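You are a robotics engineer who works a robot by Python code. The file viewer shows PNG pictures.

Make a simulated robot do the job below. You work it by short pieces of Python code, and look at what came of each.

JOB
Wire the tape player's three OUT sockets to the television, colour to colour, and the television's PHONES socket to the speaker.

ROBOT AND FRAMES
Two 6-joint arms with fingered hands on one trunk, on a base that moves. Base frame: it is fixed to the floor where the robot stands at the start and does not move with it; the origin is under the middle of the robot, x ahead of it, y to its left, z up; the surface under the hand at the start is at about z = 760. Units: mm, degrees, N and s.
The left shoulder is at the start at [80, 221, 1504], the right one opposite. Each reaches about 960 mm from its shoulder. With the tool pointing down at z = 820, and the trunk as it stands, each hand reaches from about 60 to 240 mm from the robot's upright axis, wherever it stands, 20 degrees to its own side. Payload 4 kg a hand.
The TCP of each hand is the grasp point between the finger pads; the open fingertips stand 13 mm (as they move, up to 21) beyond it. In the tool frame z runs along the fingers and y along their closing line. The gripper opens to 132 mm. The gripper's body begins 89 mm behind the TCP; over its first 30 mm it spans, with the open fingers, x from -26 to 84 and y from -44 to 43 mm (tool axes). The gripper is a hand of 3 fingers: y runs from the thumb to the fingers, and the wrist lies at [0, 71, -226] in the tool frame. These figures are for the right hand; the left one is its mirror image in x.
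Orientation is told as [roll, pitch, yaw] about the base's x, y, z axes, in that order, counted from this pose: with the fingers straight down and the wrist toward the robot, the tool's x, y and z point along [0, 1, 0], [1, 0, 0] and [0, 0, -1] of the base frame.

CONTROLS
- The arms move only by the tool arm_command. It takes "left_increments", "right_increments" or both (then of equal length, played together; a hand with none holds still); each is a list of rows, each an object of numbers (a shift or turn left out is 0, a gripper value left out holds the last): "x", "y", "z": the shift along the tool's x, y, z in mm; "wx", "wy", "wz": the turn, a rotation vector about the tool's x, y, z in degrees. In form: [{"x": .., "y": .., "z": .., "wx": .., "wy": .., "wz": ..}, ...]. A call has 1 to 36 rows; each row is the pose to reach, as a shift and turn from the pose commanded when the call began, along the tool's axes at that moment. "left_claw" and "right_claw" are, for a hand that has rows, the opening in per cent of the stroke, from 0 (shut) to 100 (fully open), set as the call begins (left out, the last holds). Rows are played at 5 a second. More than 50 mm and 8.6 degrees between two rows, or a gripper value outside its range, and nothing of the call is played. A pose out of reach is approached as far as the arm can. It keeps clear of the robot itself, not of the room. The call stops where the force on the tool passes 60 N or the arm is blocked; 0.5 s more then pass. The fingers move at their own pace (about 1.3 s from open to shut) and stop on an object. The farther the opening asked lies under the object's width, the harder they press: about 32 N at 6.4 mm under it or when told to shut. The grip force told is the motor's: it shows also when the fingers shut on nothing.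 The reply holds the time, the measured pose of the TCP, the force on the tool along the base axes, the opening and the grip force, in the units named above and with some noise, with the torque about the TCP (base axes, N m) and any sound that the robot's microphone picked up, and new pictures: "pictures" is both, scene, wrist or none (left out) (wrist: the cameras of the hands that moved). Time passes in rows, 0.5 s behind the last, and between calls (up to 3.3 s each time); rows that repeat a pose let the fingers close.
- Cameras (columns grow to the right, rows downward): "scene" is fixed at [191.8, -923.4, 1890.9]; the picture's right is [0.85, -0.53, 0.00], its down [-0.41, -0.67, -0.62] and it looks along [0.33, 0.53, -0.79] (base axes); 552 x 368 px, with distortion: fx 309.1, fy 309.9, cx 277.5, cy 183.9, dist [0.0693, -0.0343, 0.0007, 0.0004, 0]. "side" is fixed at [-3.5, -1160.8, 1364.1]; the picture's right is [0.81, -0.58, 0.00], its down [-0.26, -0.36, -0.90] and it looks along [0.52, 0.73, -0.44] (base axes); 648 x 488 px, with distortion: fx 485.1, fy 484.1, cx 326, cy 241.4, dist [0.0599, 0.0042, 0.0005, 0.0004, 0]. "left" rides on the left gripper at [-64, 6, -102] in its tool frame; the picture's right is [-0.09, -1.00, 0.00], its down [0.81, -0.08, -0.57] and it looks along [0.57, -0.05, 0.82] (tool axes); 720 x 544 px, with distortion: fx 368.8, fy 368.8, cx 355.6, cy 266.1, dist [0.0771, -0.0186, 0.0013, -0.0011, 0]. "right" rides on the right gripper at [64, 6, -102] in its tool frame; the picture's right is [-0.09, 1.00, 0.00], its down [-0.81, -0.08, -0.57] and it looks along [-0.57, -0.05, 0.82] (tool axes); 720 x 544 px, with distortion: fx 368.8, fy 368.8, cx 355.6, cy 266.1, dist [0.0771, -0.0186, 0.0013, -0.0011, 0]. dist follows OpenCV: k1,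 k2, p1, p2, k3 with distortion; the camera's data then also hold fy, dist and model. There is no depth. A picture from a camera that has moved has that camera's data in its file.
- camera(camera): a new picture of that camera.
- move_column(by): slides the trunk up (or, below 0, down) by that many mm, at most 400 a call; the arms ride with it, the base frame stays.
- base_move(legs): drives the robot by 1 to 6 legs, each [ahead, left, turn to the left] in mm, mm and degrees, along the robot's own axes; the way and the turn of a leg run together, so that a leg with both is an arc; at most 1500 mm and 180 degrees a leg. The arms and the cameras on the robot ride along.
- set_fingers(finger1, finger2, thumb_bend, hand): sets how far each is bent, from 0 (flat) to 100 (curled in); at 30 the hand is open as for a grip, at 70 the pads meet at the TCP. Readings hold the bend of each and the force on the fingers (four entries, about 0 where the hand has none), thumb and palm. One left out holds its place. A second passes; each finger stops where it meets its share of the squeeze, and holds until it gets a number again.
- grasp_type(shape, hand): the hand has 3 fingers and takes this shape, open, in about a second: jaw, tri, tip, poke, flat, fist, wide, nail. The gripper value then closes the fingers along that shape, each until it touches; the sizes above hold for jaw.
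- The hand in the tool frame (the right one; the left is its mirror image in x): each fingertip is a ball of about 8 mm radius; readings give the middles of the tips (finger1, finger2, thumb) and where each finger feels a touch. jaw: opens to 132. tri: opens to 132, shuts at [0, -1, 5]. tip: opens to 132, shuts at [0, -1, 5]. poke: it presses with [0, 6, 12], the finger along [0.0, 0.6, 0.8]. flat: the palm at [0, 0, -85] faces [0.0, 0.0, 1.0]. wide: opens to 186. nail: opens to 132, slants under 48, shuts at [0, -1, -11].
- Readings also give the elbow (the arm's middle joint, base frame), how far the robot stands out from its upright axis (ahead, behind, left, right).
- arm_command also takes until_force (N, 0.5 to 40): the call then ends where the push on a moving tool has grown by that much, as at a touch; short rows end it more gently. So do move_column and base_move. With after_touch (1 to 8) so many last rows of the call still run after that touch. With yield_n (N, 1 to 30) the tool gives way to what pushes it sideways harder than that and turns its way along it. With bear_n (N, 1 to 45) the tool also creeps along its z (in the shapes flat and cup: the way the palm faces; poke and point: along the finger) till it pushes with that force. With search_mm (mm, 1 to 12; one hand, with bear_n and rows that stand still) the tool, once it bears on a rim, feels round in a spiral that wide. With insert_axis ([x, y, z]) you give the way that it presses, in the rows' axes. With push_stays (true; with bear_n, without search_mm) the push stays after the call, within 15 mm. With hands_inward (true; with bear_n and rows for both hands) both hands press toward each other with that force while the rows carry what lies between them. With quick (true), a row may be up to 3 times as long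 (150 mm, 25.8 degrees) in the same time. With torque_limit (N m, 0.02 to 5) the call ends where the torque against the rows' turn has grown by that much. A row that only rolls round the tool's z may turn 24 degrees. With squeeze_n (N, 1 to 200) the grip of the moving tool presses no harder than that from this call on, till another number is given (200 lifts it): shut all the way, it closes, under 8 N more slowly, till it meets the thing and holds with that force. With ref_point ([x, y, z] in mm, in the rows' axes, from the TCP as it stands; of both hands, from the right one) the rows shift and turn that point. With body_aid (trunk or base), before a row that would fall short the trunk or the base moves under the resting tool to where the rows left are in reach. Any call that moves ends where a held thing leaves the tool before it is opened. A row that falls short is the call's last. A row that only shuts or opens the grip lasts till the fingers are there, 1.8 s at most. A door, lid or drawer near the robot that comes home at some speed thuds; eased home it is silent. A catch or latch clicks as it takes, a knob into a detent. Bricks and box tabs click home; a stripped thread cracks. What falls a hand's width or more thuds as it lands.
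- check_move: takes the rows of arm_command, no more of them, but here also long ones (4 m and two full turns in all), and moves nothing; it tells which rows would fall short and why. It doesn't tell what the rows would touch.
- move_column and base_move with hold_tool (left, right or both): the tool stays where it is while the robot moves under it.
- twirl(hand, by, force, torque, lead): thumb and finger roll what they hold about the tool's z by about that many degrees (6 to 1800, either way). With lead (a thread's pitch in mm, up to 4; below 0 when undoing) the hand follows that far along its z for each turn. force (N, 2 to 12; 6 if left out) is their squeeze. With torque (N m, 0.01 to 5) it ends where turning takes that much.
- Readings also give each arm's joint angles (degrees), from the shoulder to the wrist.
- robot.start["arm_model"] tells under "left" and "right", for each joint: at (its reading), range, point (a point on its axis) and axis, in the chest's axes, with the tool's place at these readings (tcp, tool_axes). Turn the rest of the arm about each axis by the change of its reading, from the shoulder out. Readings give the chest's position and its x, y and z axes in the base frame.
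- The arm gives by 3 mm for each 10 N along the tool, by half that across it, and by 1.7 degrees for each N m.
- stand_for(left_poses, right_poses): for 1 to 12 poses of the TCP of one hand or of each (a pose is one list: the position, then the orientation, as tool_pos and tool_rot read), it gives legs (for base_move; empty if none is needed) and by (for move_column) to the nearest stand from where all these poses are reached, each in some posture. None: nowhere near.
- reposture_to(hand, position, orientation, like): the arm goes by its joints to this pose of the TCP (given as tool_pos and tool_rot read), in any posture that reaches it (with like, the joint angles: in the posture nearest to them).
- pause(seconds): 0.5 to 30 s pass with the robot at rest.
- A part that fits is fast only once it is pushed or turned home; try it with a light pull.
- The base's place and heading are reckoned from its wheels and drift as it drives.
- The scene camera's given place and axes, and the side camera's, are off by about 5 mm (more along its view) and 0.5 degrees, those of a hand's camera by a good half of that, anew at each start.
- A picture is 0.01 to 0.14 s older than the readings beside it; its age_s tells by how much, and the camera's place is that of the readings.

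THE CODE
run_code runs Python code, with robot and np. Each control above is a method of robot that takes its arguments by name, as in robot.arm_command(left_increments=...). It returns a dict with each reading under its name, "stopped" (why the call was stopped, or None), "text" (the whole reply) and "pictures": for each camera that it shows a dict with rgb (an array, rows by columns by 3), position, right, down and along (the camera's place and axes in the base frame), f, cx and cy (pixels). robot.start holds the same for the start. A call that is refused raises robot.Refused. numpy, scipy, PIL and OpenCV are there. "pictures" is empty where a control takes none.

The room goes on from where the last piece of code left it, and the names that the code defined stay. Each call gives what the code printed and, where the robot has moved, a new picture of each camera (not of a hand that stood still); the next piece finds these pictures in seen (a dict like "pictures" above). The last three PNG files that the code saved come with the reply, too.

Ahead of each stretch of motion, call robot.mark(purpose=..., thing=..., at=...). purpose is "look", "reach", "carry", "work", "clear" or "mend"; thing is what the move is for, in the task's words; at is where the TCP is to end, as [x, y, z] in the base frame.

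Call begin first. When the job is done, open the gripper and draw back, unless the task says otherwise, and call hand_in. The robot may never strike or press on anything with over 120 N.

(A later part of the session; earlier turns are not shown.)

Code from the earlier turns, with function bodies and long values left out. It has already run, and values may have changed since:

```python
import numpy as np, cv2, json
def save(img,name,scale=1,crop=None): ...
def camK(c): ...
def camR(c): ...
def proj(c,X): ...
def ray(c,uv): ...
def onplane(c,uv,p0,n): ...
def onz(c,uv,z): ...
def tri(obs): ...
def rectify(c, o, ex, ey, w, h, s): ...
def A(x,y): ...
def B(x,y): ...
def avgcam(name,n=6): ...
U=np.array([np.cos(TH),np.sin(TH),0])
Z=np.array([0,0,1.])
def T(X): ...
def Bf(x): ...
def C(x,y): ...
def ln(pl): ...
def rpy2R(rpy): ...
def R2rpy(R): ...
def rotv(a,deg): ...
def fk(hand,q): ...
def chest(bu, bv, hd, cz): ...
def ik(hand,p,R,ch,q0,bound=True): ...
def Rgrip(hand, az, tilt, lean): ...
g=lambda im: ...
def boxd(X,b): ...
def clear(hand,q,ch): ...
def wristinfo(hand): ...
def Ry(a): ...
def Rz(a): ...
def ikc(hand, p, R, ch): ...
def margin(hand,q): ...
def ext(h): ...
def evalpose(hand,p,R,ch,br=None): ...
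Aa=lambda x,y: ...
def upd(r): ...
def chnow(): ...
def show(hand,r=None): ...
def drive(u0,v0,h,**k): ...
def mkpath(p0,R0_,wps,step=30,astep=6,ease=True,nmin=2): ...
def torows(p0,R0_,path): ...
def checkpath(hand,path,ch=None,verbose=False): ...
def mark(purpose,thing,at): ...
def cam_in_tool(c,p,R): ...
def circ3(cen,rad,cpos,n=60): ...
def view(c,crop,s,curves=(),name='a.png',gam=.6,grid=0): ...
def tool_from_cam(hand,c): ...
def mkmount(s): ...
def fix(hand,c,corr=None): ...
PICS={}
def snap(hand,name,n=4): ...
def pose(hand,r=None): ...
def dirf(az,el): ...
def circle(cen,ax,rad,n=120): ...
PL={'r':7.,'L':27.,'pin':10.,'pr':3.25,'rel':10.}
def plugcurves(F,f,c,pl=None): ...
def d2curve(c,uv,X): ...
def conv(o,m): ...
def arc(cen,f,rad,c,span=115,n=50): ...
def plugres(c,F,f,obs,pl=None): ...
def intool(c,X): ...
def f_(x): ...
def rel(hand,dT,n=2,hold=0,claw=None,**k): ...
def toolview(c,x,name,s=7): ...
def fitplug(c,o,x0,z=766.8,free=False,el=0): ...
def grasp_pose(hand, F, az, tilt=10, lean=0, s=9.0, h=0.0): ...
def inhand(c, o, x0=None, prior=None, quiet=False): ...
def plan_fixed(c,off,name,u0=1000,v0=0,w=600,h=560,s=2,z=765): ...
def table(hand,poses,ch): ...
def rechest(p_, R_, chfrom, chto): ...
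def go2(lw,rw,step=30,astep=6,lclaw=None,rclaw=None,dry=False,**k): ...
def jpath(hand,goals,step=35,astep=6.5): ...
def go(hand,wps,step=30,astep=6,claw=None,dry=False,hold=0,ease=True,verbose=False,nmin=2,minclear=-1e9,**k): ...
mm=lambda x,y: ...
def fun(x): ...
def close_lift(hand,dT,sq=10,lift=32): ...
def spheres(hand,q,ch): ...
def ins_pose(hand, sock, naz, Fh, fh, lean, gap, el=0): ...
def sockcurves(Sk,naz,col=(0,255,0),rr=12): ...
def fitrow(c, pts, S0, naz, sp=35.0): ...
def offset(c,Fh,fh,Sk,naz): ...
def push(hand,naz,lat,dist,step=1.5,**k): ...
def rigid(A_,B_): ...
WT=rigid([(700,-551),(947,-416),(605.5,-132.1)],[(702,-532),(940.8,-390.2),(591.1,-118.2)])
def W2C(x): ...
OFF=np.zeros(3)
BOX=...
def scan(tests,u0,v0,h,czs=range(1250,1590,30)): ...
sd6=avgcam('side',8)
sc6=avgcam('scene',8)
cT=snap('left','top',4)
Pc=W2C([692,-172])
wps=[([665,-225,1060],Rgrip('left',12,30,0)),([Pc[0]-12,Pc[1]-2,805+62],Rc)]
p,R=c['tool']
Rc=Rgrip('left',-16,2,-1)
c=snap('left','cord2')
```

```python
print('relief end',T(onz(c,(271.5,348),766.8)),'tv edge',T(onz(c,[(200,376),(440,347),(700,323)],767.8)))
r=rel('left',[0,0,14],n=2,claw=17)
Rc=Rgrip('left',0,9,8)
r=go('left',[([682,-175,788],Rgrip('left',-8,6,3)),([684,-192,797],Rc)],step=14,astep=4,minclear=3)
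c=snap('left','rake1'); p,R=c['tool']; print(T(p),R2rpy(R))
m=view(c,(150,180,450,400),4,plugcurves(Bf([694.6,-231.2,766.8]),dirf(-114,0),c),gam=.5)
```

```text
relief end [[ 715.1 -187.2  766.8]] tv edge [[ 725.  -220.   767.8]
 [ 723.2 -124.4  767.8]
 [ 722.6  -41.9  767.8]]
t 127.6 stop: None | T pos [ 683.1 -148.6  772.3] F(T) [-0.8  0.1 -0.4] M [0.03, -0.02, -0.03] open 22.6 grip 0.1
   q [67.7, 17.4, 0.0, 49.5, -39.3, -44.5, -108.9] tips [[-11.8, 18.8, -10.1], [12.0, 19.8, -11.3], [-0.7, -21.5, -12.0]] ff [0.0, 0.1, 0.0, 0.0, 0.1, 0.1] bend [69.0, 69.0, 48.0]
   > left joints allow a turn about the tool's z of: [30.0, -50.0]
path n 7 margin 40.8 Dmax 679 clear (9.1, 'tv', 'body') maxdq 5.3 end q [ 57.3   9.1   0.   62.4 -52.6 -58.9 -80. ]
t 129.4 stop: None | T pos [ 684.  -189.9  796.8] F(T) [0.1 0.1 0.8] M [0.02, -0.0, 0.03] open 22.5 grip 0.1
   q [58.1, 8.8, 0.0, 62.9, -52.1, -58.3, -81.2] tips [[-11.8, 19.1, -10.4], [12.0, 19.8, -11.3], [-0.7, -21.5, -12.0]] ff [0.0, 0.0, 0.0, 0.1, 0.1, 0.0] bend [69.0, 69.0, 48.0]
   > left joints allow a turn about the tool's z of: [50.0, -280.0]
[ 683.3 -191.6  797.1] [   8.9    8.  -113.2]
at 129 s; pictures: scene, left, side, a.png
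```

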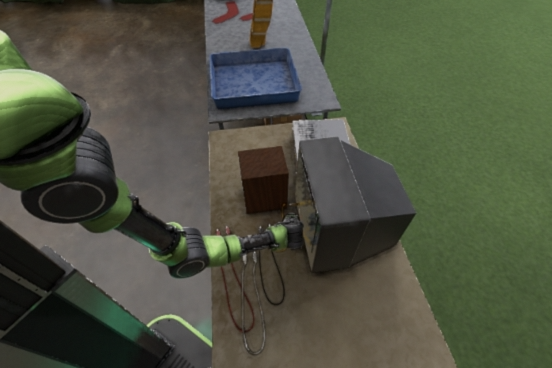

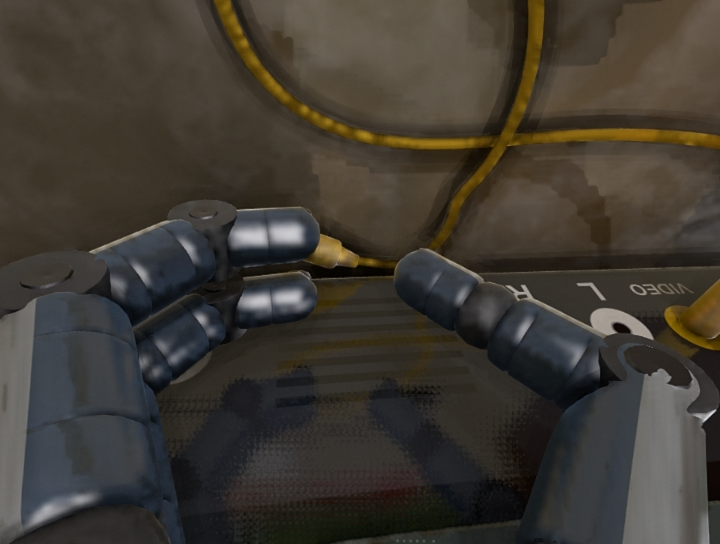

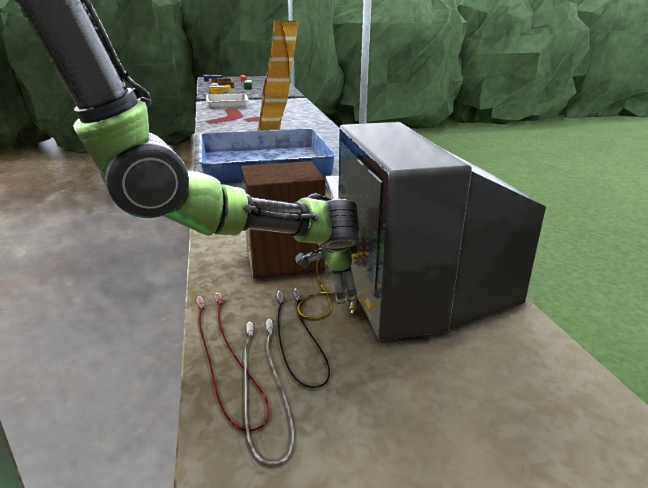

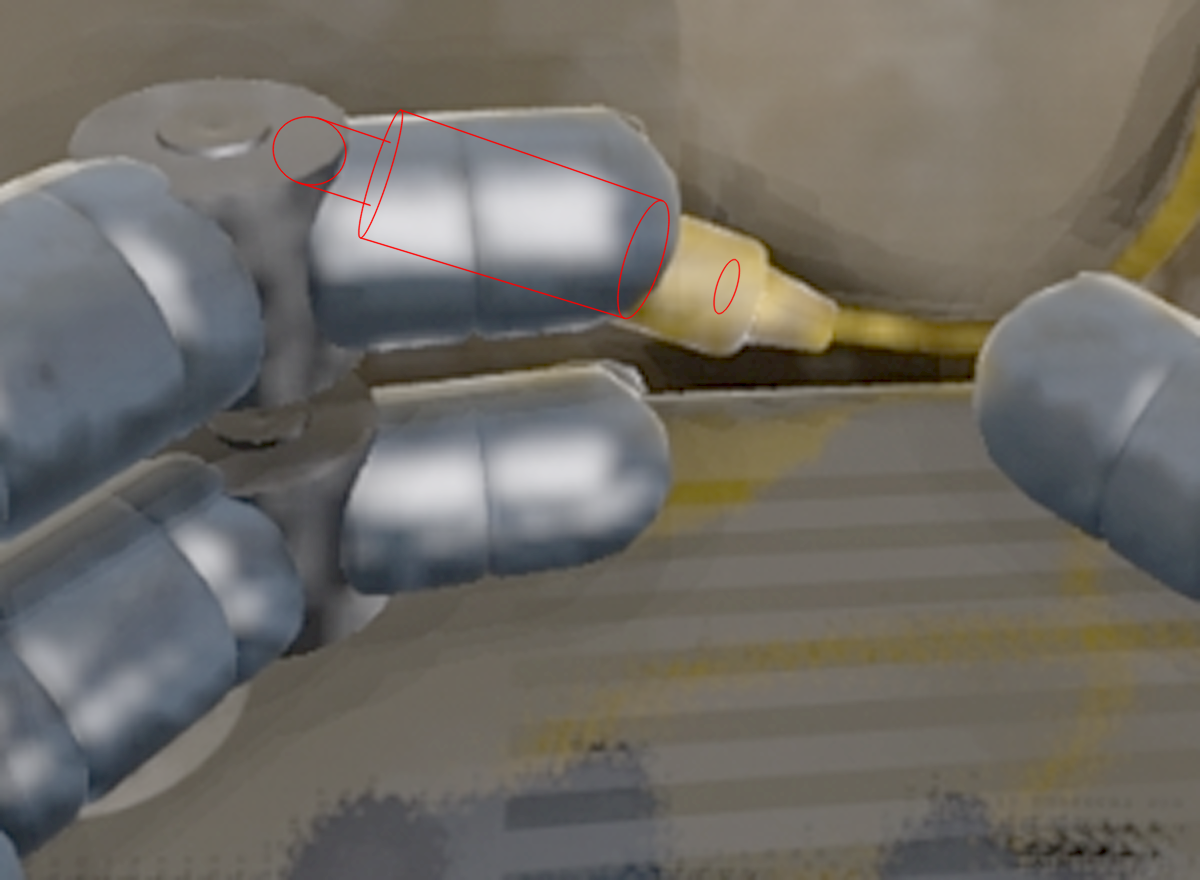

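```python
BOX['tv']=([722,-332,760],[880,36,1110])
Rc=Rgrip('left',-10,11,7)
r=go('left',[([700,-197,788],Rc),([705.5,-199,776],Rc)],step=7,astep=3,claw=0,minclear=0,until_force=3)
r=rel('left',[0,0,0],n=1,hold=5,bear_n=3)
c=snap('left','rake2'); p,R=c['tool']; print(T(p),R2rpy(R))
m=view(c,(180,170,480,390),4,plugcurves(Bf([699.5,-221,766.8]),dirf(-114,0),c),gam=.5)
```

```text
path n 8 margin 48.3 Dmax 669 clear (4.9, 'tv', 'thumbknuckle') maxdq 2.7 end q [ 58.2  11.    0.   56.  -53.5 -46.5 -82.4]
t 131.8 stop: None | T pos [ 706.2 -198.7  775. ] F(T) [ 0.5 -0.3  0.2] M [0.01, 0.0, 0.0] open 0.2 grip 8.0
   q [58.7, 10.8, 0.0, 56.4, -53.2, -46.4, -82.9] tips [[-12.1, 3.7, -11.7], [11.3, 4.1, -11.3], [0.0, -3.8, -13.6]] ff [0.1, 0.0, 0.0, 0.0, 0.0, 0.1] bend [77.0, 77.0, 61.0]
   > left joints allow a turn about the tool's z of: [40.0, -290.0]
t 133.3 stop: None | T pos [ 705.8 -198.3  770.4] F(T) [ 0.5  0.2 -0.2] M [-0.02, 0.03, -0.01] open 0.2 grip 8.0
   q [58.8, 11.5, 0.0, 54.5, -54.2, -45.7, -81.6] tips [[-12.1, 3.7, -11.7], [11.3, 4.1, -11.3], [0.0, -3.8, -13.6]] ff [0.1, 0.0, 0.1, 0.0, 0.0, 0.1] bend [77.0, 77.0, 61.0]
   > left_mean force: [0.23, -0.06, -0.07]
   > right_mean force: [0.16, -0.27, 0.14]
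   > left joints allow a turn about the tool's z of: [40.0, -100.0]
[ 707.5 -198.1  771.4] [  10.9    7.1 -122.8]
at 133 s; pictures: scene, left, side, a.png
```

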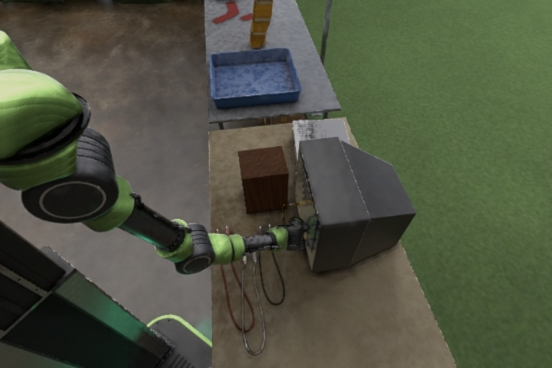

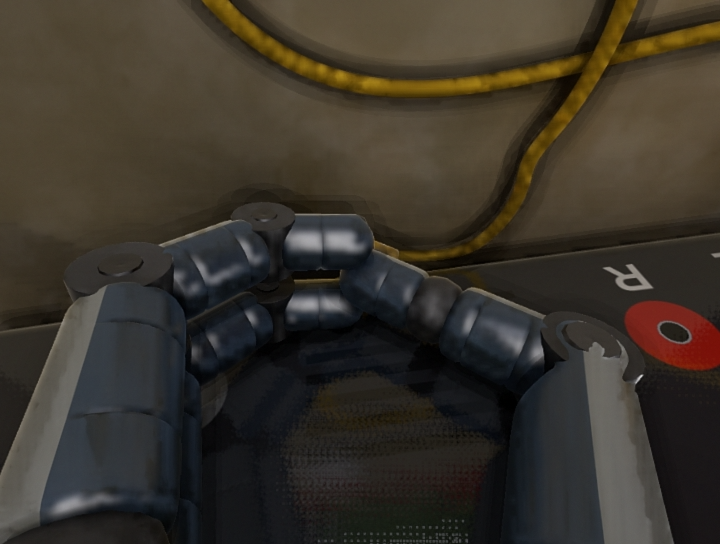

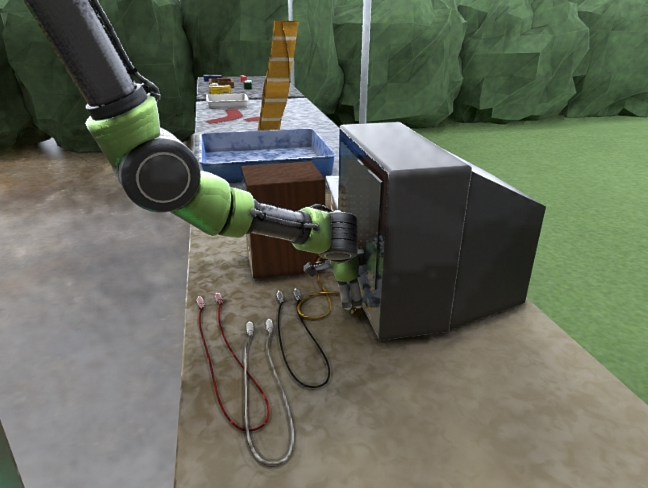

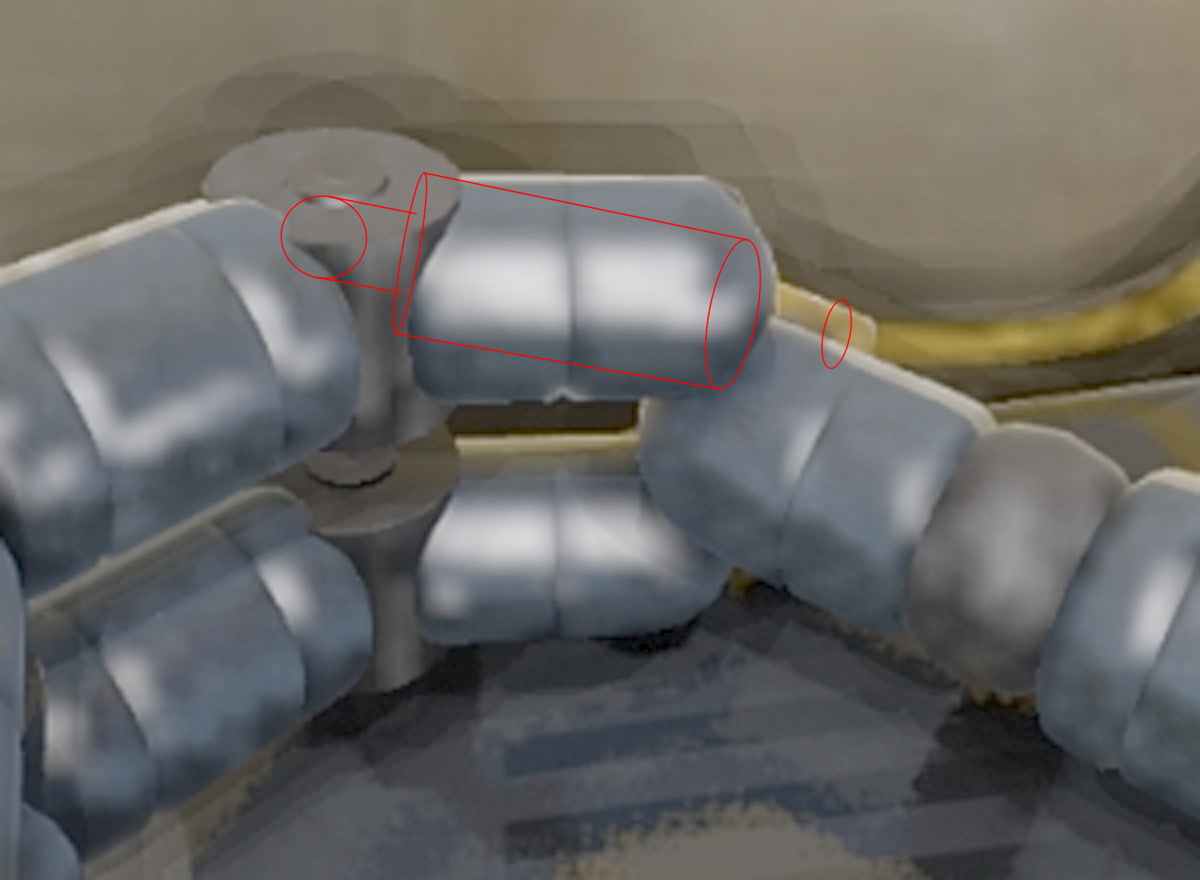

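```python
r=rel('left',[-1,0,-2],n=1,hold=6,bear_n=3)
print(r['left_touch'] if 'left_touch' in r else None)
c=snap('left','rake3'); p,R=c['tool']; print(T(p),R2rpy(R))
m=view(c,(180,170,480,390),4,gam=.5)
```

```text
t 135.0 stop: None | T pos [ 707.5 -198.1  768.9] F(T) [-0.7 -0.2  3.6] M [-0.04, -0.01, 0.02] open 0.2 grip 8.6
   q [58.8, 11.9, 0.0, 53.4, -54.8, -45.3, -80.7] tips [[-12.1, 3.7, -11.7], [11.3, 4.1, -11.3], [0.0, -3.8, -13.6]] ff [0.0, 0.1, 0.0, 0.1, 7.9, 0.1] bend [77.0, 77.0, 61.0]
   > left_mean force: [-0.19, 0.35, 3.23]
   > left_touch: [-, -, [0.9, 0.3, -8.9]]
   > right_mean force: [-0.02, 0.17, -0.08]
   > left joints allow a turn about the tool's z of: [40.0, -90.0]
[None, None, [0.9, 0.3, -8.9]]
[ 705.8 -198.6  768.6] [  11.1    7.2 -122.6]
at 135 s; pictures: scene, side, a.png
```

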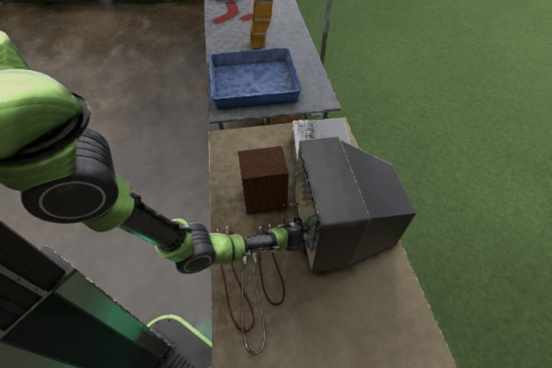

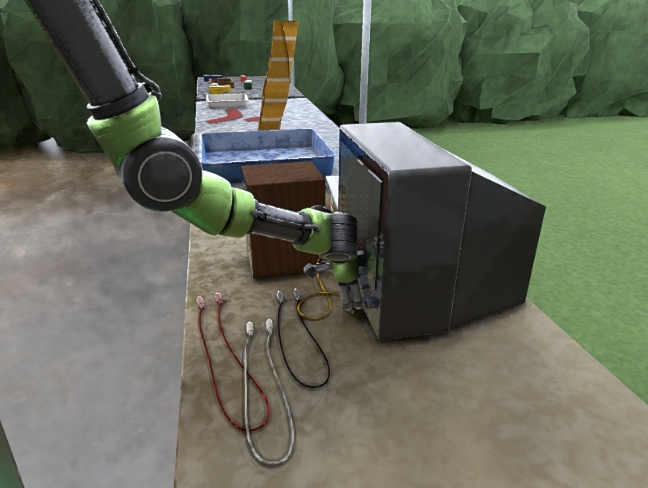

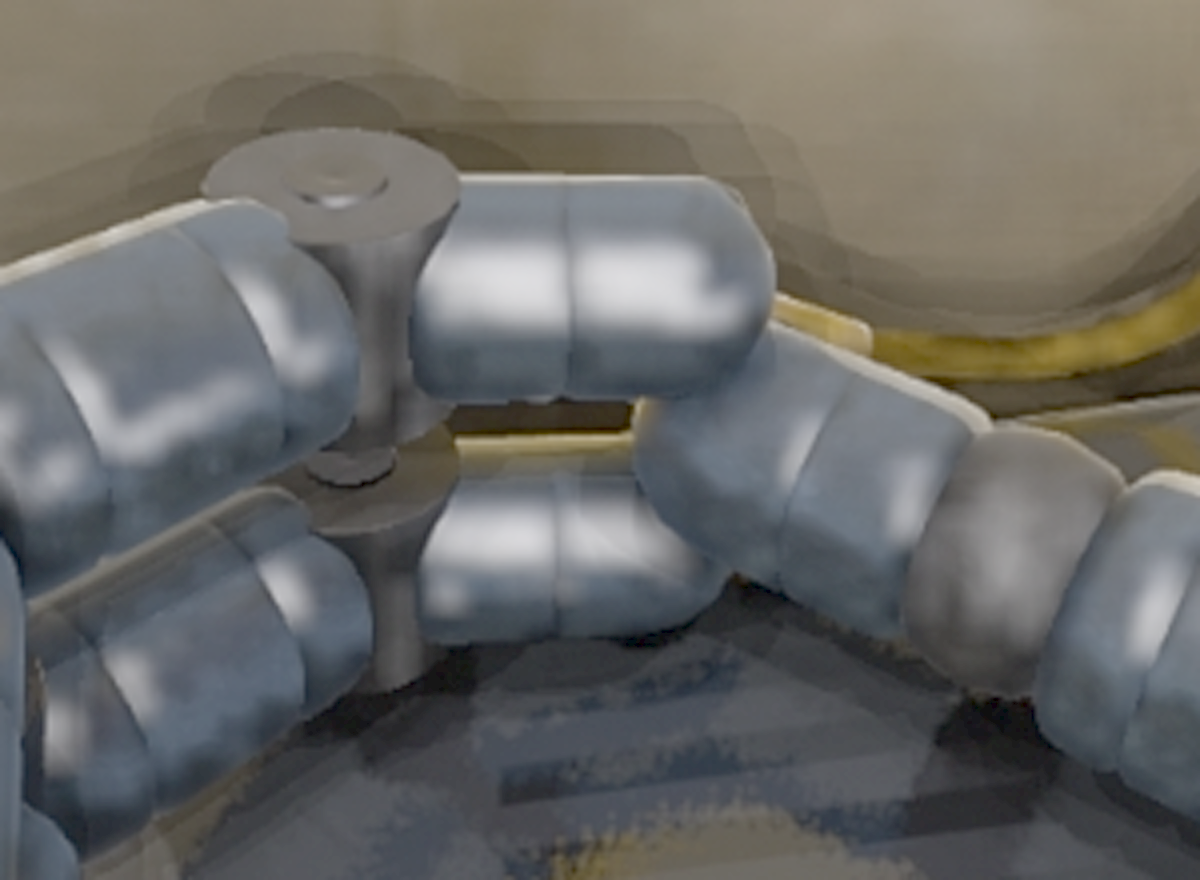

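```python
p,R=pose('left'); d=T(dirf(-114,0))
r=go('left',[(T(p)+d*40,rotv(Z,-8)@R)],step=5,astep=2,ease=False,bear_n=3)
c=snap('left','rake4'); p,R=c['tool']; print(T(p),R2rpy(R))
m=view(c,(180,170,480,390),4,gam=.5)
view(avgcam('side'),(280,255,390,345),10,name='b.png',gam=.55)
```

```text
path n 9 margin 49.1 Dmax 673 clear (6.1, 'tv', 'thumbknuckle') maxdq 1.0 end q [ 55.4   5.5   0.   61.6 -52.9 -42.9 -86.1]
t 137.3 stop: None | T pos [ 692.  -233.4  763.5] F(T) [-0.7  0.4 -0.2] M [0.0, -0.03, 0.02] open 0.2 grip 8.1
   q [56.2, 6.0, 0.0, 60.6, -52.7, -42.0, -86.6] tips [[-12.1, 3.7, -11.7], [11.3, 4.1, -11.3], [0.0, -3.8, -13.6]] ff [0.0, 0.0, 0.0, 0.0, 0.0, 0.0] bend [77.0, 77.0, 61.0]
   > left joints allow a turn about the tool's z of: [30.0, -300.0]
[ 690.5 -233.4  764.4] [  11.1    7.1 -130.7]
at 137 s; pictures: scene, left, side, a.png, b.png
```

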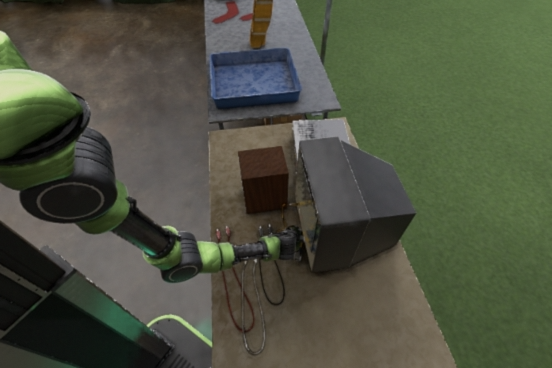

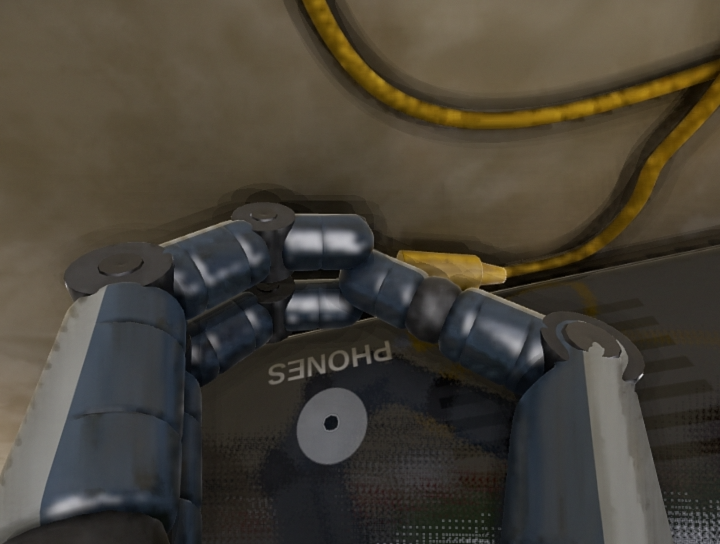

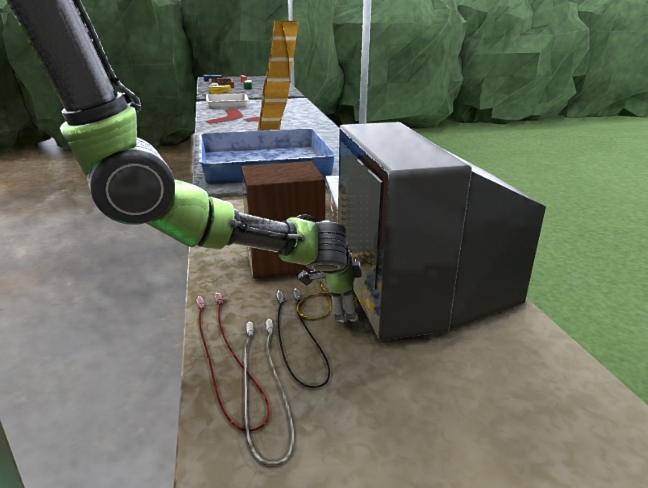

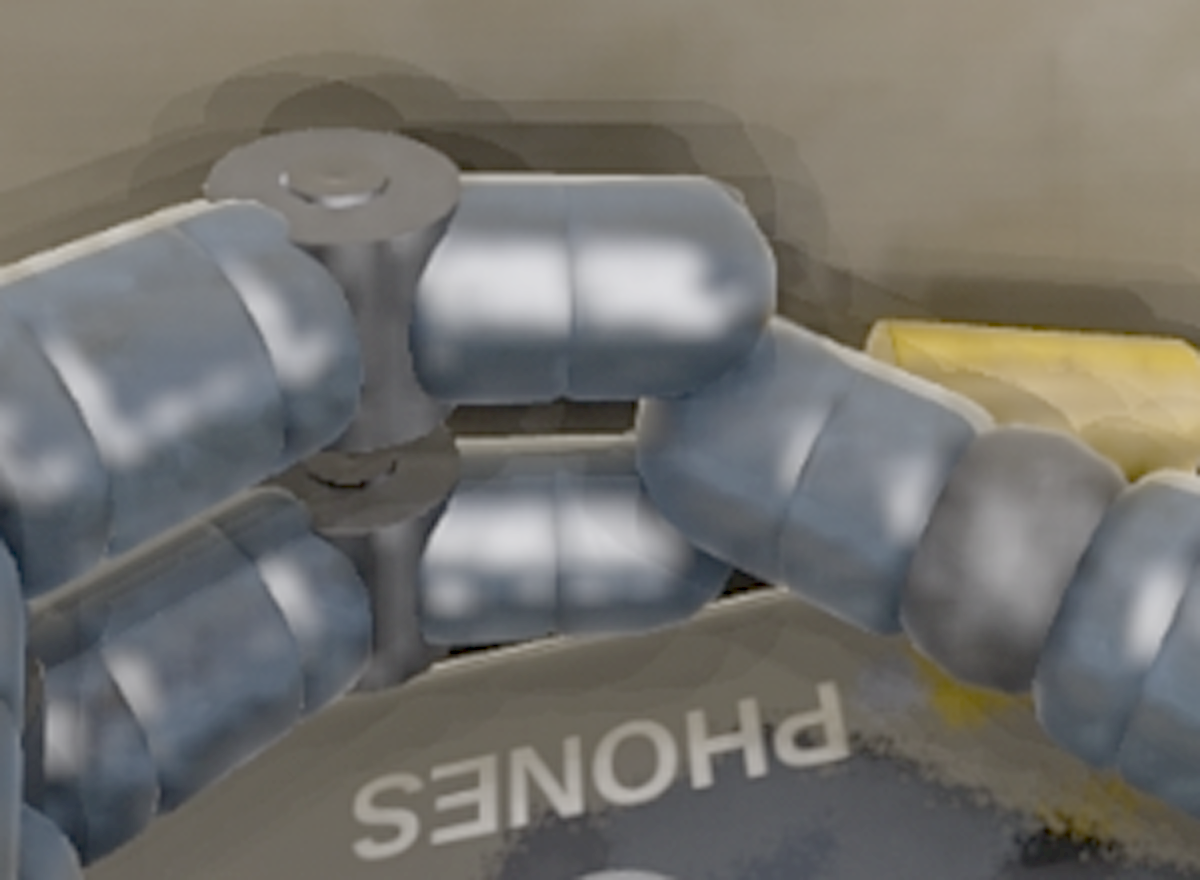

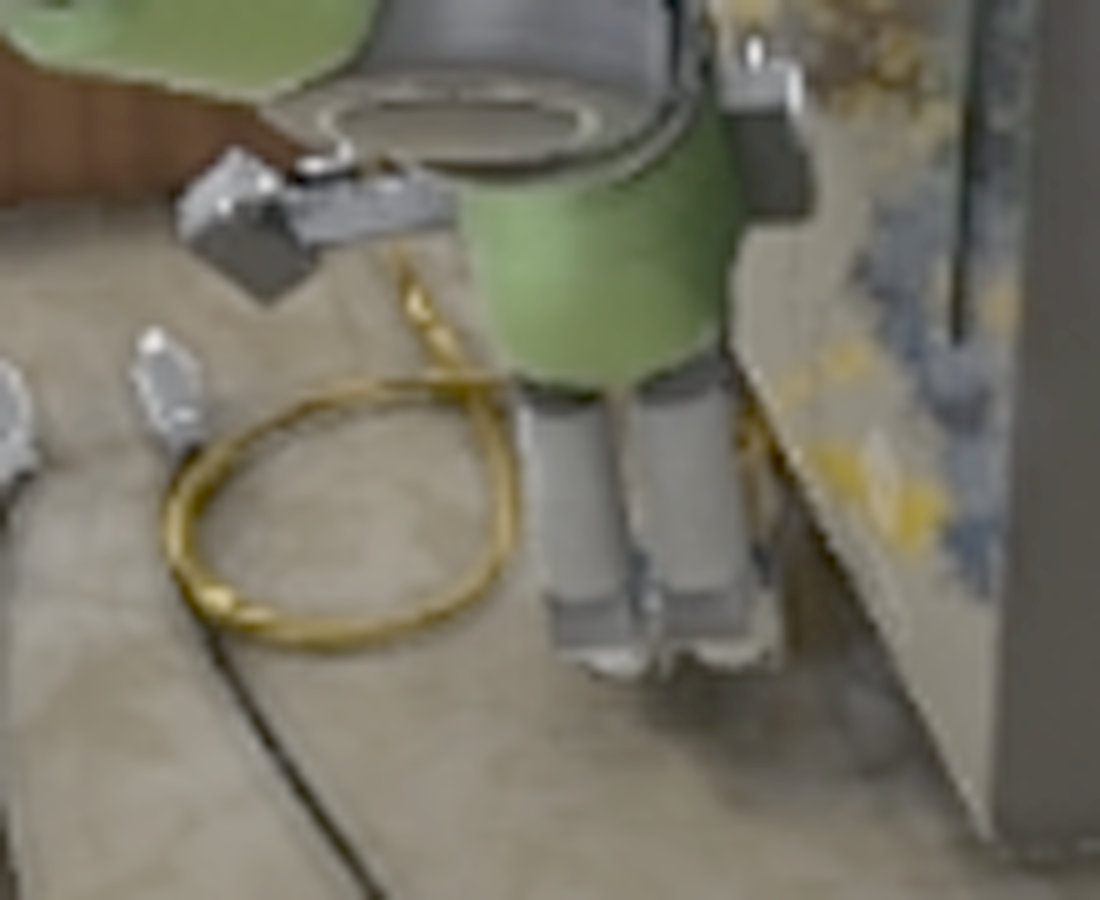

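```python
print(BOX, OFF)
show('left')
print(list(PICS.keys()))
```

```text
{'tv': ([722, -332, 760], [880, 36, 1110]), 'tvback': ([880, -320, 760], [1110, 10, 1090]), 'spk': ([497, -32, 760], [682, 125, 996]), 'tape': ([750, 80, 760], [1050, 440, 840]), 'table': ([352, -820, 700], [1120, 520, 760])} [0. 0. 0.]
t 137.3 stop: None | T pos [ 692.  -233.4  763.5] F(T) [-0.7  0.4 -0.2] M [0.0, -0.03, 0.02] open 0.2 grip 8.1
   q [56.2, 6.0, 0.0, 60.6, -52.7, -42.0, -86.6] tips [[-12.1, 3.7, -11.7], [11.3, 4.1, -11.3], [0.0, -3.8, -13.6]] ff [0.0, 0.0, 0.0, 0.0, 0.0, 0.0] bend [77.0, 77.0, 61.0]
   > left joints allow a turn about the tool's z of: [30.0, -300.0]
['y_pre', 'y_pre2', 'y_touch', 'y_grip', 'nail', 'nail2', 'y_grip2', 'y_lift', 'tv1', 'lcal', 'rcal', 'y2pre', 'y2pre2', 'y2lift', 'tv2', 'tv3', 'tv4', 'tv5', 'tv6', 'tv7', 'gapview', 'y1pre', 'y1pre2', 'y1lift', 'top', 'cord1', 'cord2', 'rake1', 'rake2', 'rake3', 'rake4']
at 137 s; pictures: none, as the robot has not moved
```

```python
from PIL import Image
c=snap('left','rec0')
Image.fromarray(np.asarray(c['rgb']).astype(np.uint8)).resize((1440,1088),Image.LANCZOS).save('a.png')
s=robot.camera(camera='side')['pictures']['side']
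Image.fromarray(s['rgb']).resize((1296,976),Image.LANCZOS).save('b.png')
s2=robot.camera(camera='scene')['pictures']['scene']
Image.fromarray(s2['rgb']).resize((1380,920),Image.LANCZOS).save('c.png')
```

```text
at 137 s; pictures: a.png, b.png, c.png
```

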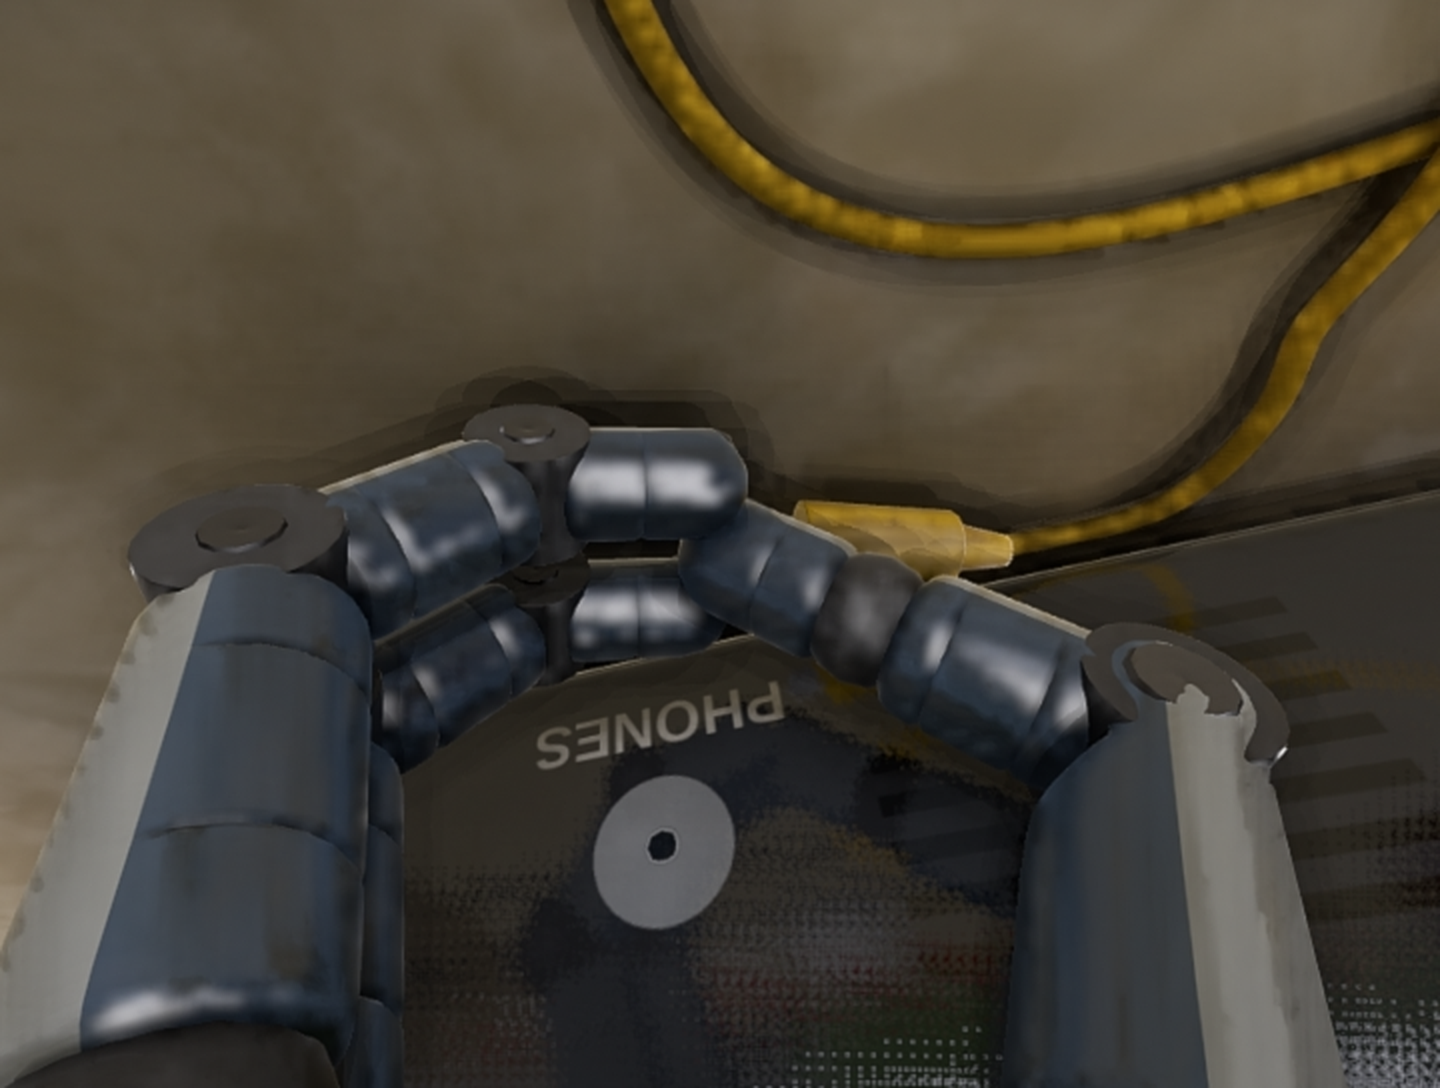

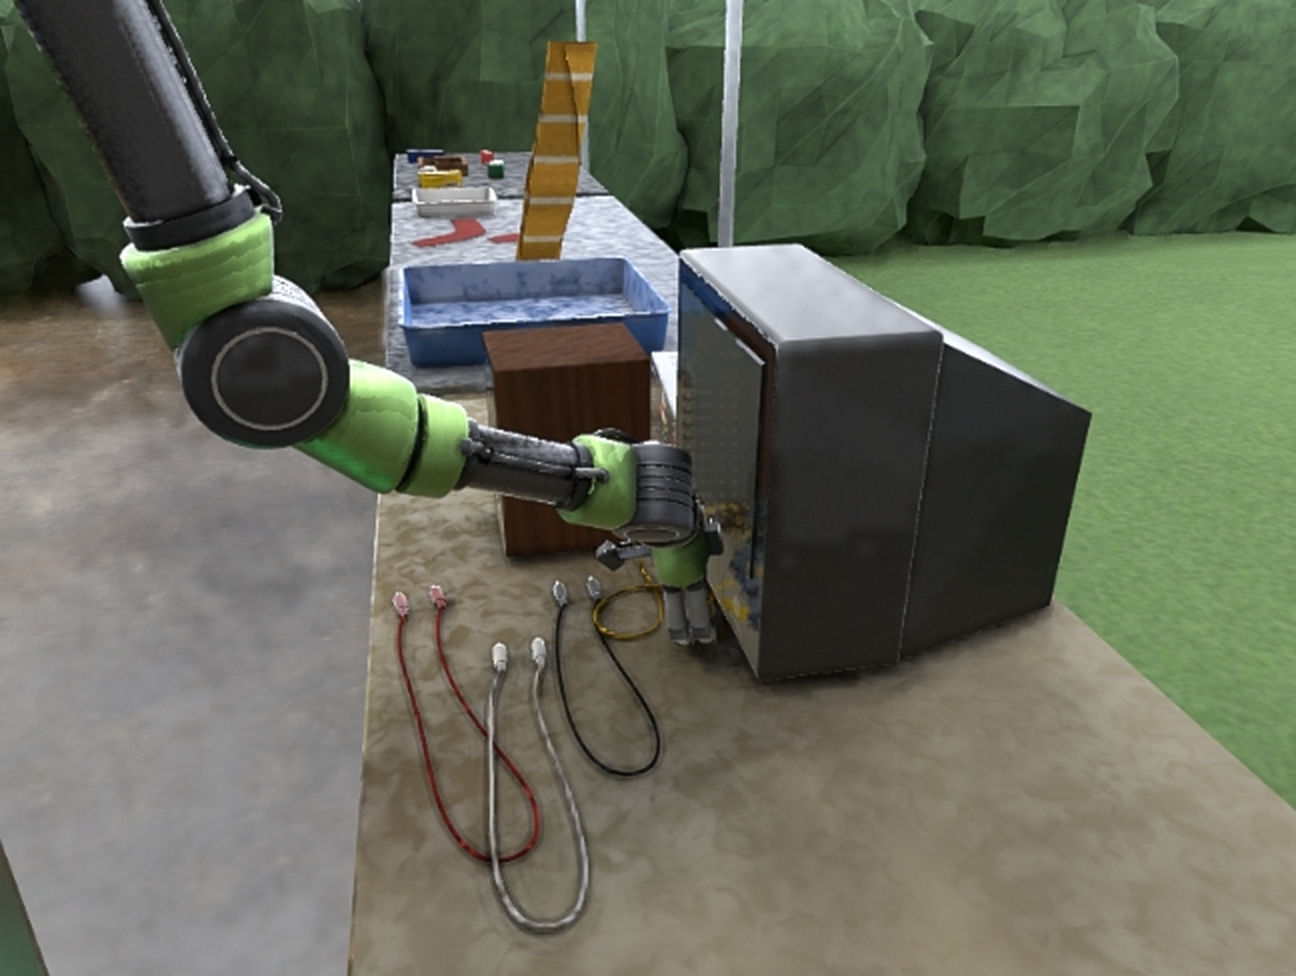

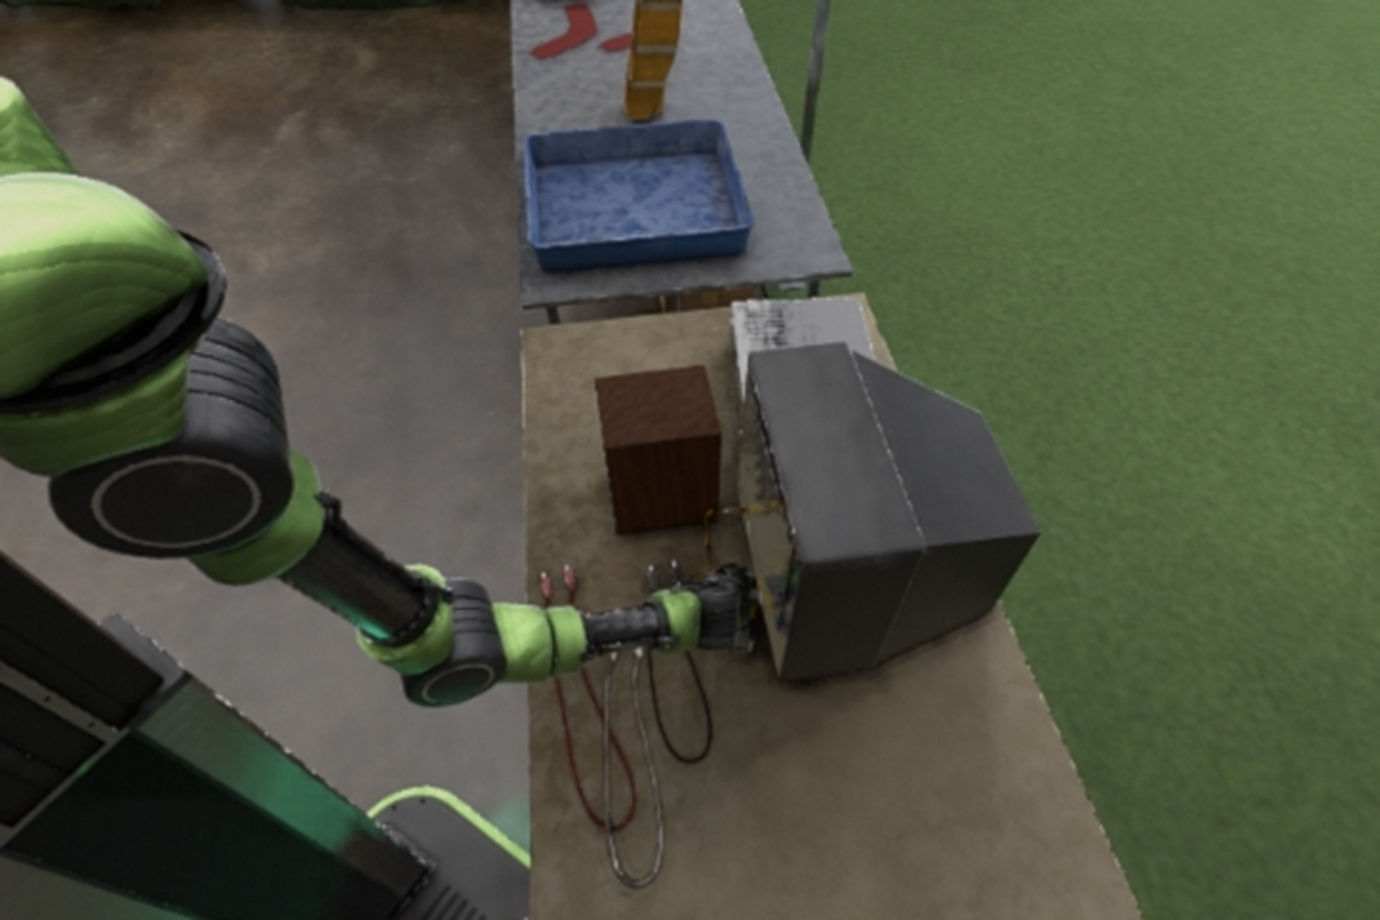

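```python
sd=avgcam('side',6)
plan_fixed(sd,(9.7,-14),'a.png',u0=800,v0=20,w=560,h=440,s=2.5,z=762)
print(WT)
for k in ['rake1','top','cord2']:
    print(k,T(PICS[k]['tool'][0]))
plan_fixed(PICS['top'],(0,0),'b.png',u0=760,v0=-20,w=360,h=280,s=4,z=763)
```

```text
(array([[ 1., -0.],
       [ 0.,  1.]]), array([-18.9,  -7.7]), np.float64(2.0643867992378864))
rake1 [ 683.3 -191.6  797.1]
top [ 694.5 -250.  1129.4]
cord2 [ 681.7 -148.5  759.4]
at 137 s; pictures: a.png, b.png
```

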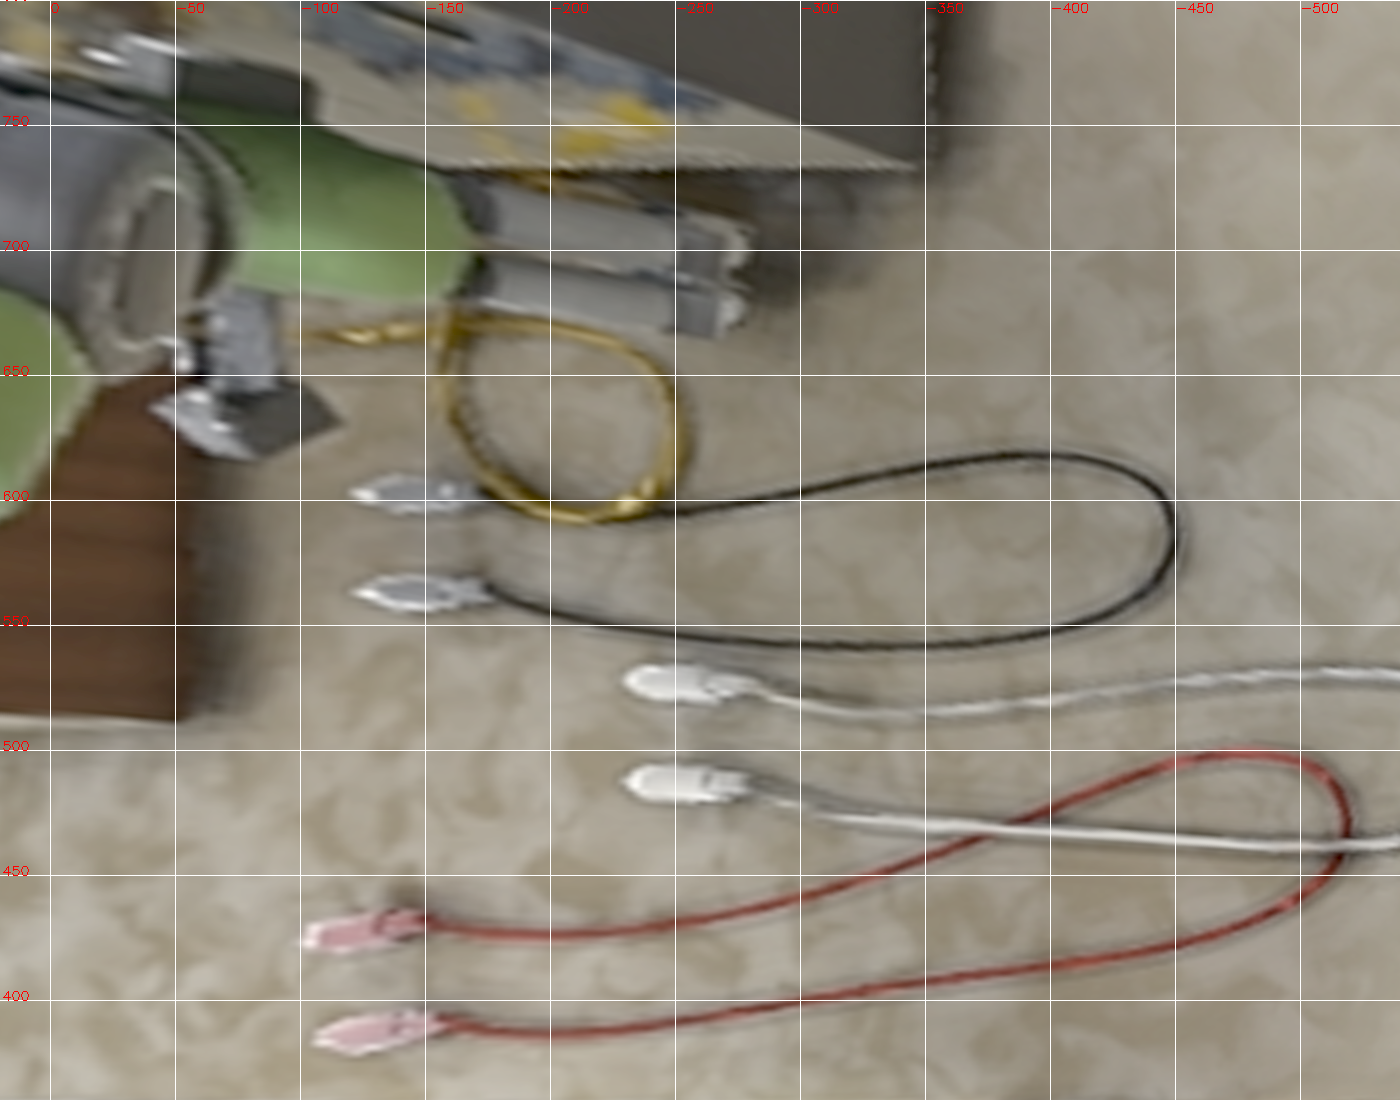

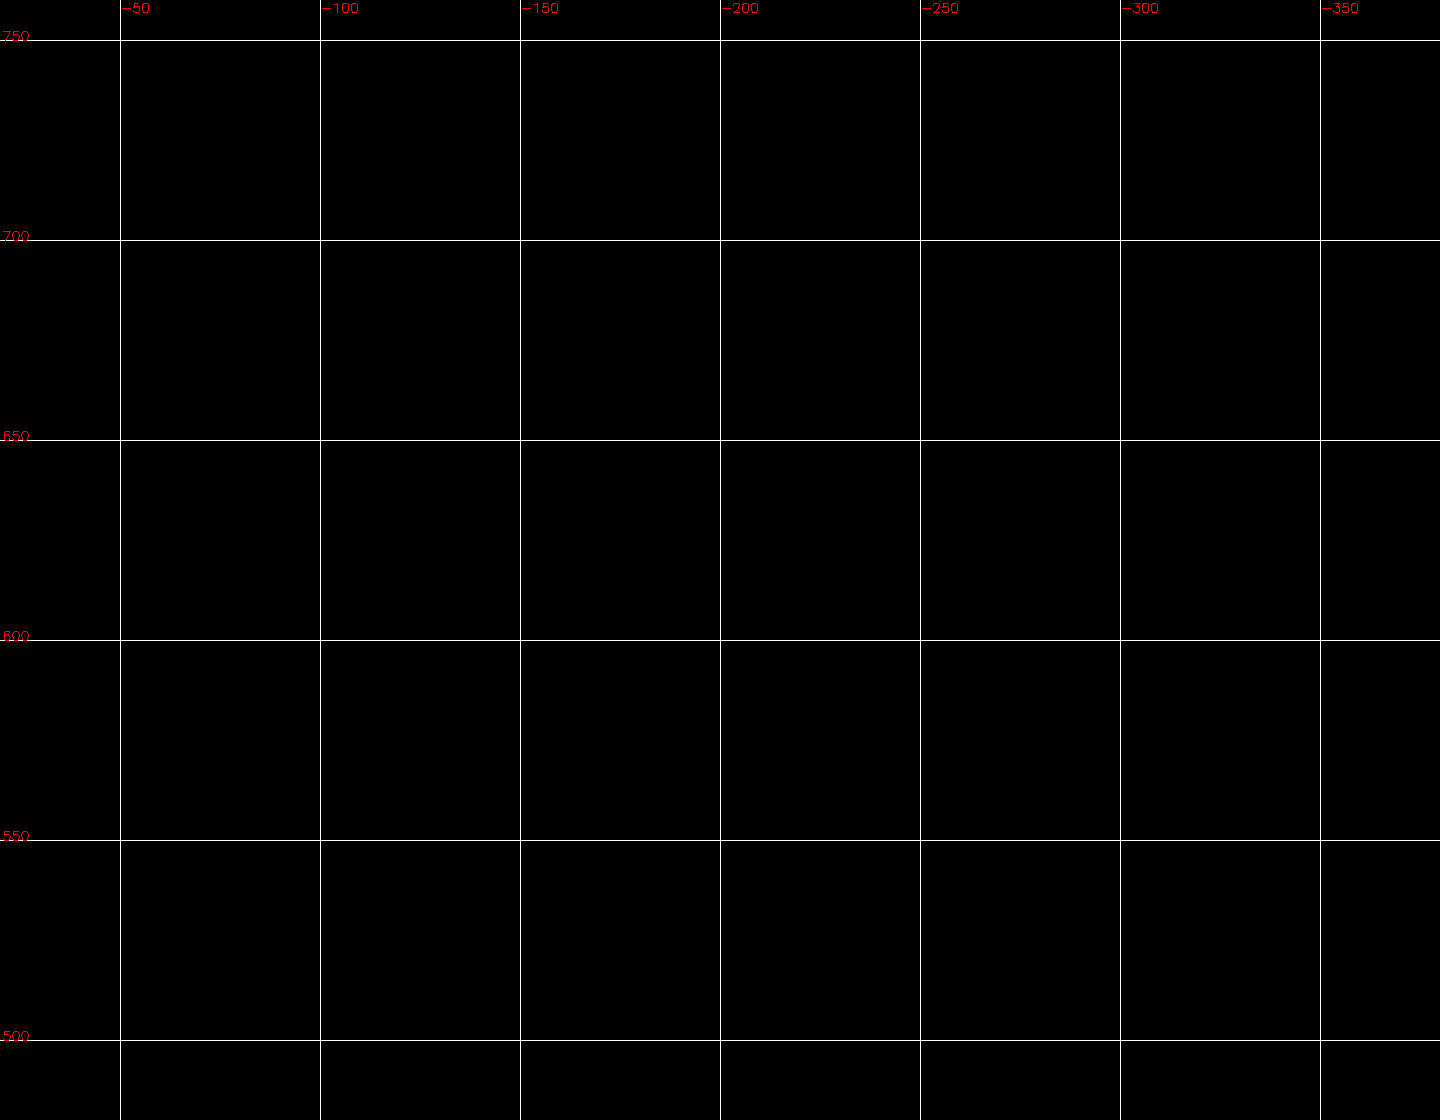

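```python
c=PICS['rec0']
m=view(c,(360,220,540,320),8,plugcurves(Bf([699.5,-221,766.8]),dirf(-114,0),c),'a.png')
print(PL)
```

```text
{'r': 6.6, 'L': 28.0, 'pin': 10.0, 'pr': 3.25, 'rel': 10.0}
at 137 s; pictures: a.png
```

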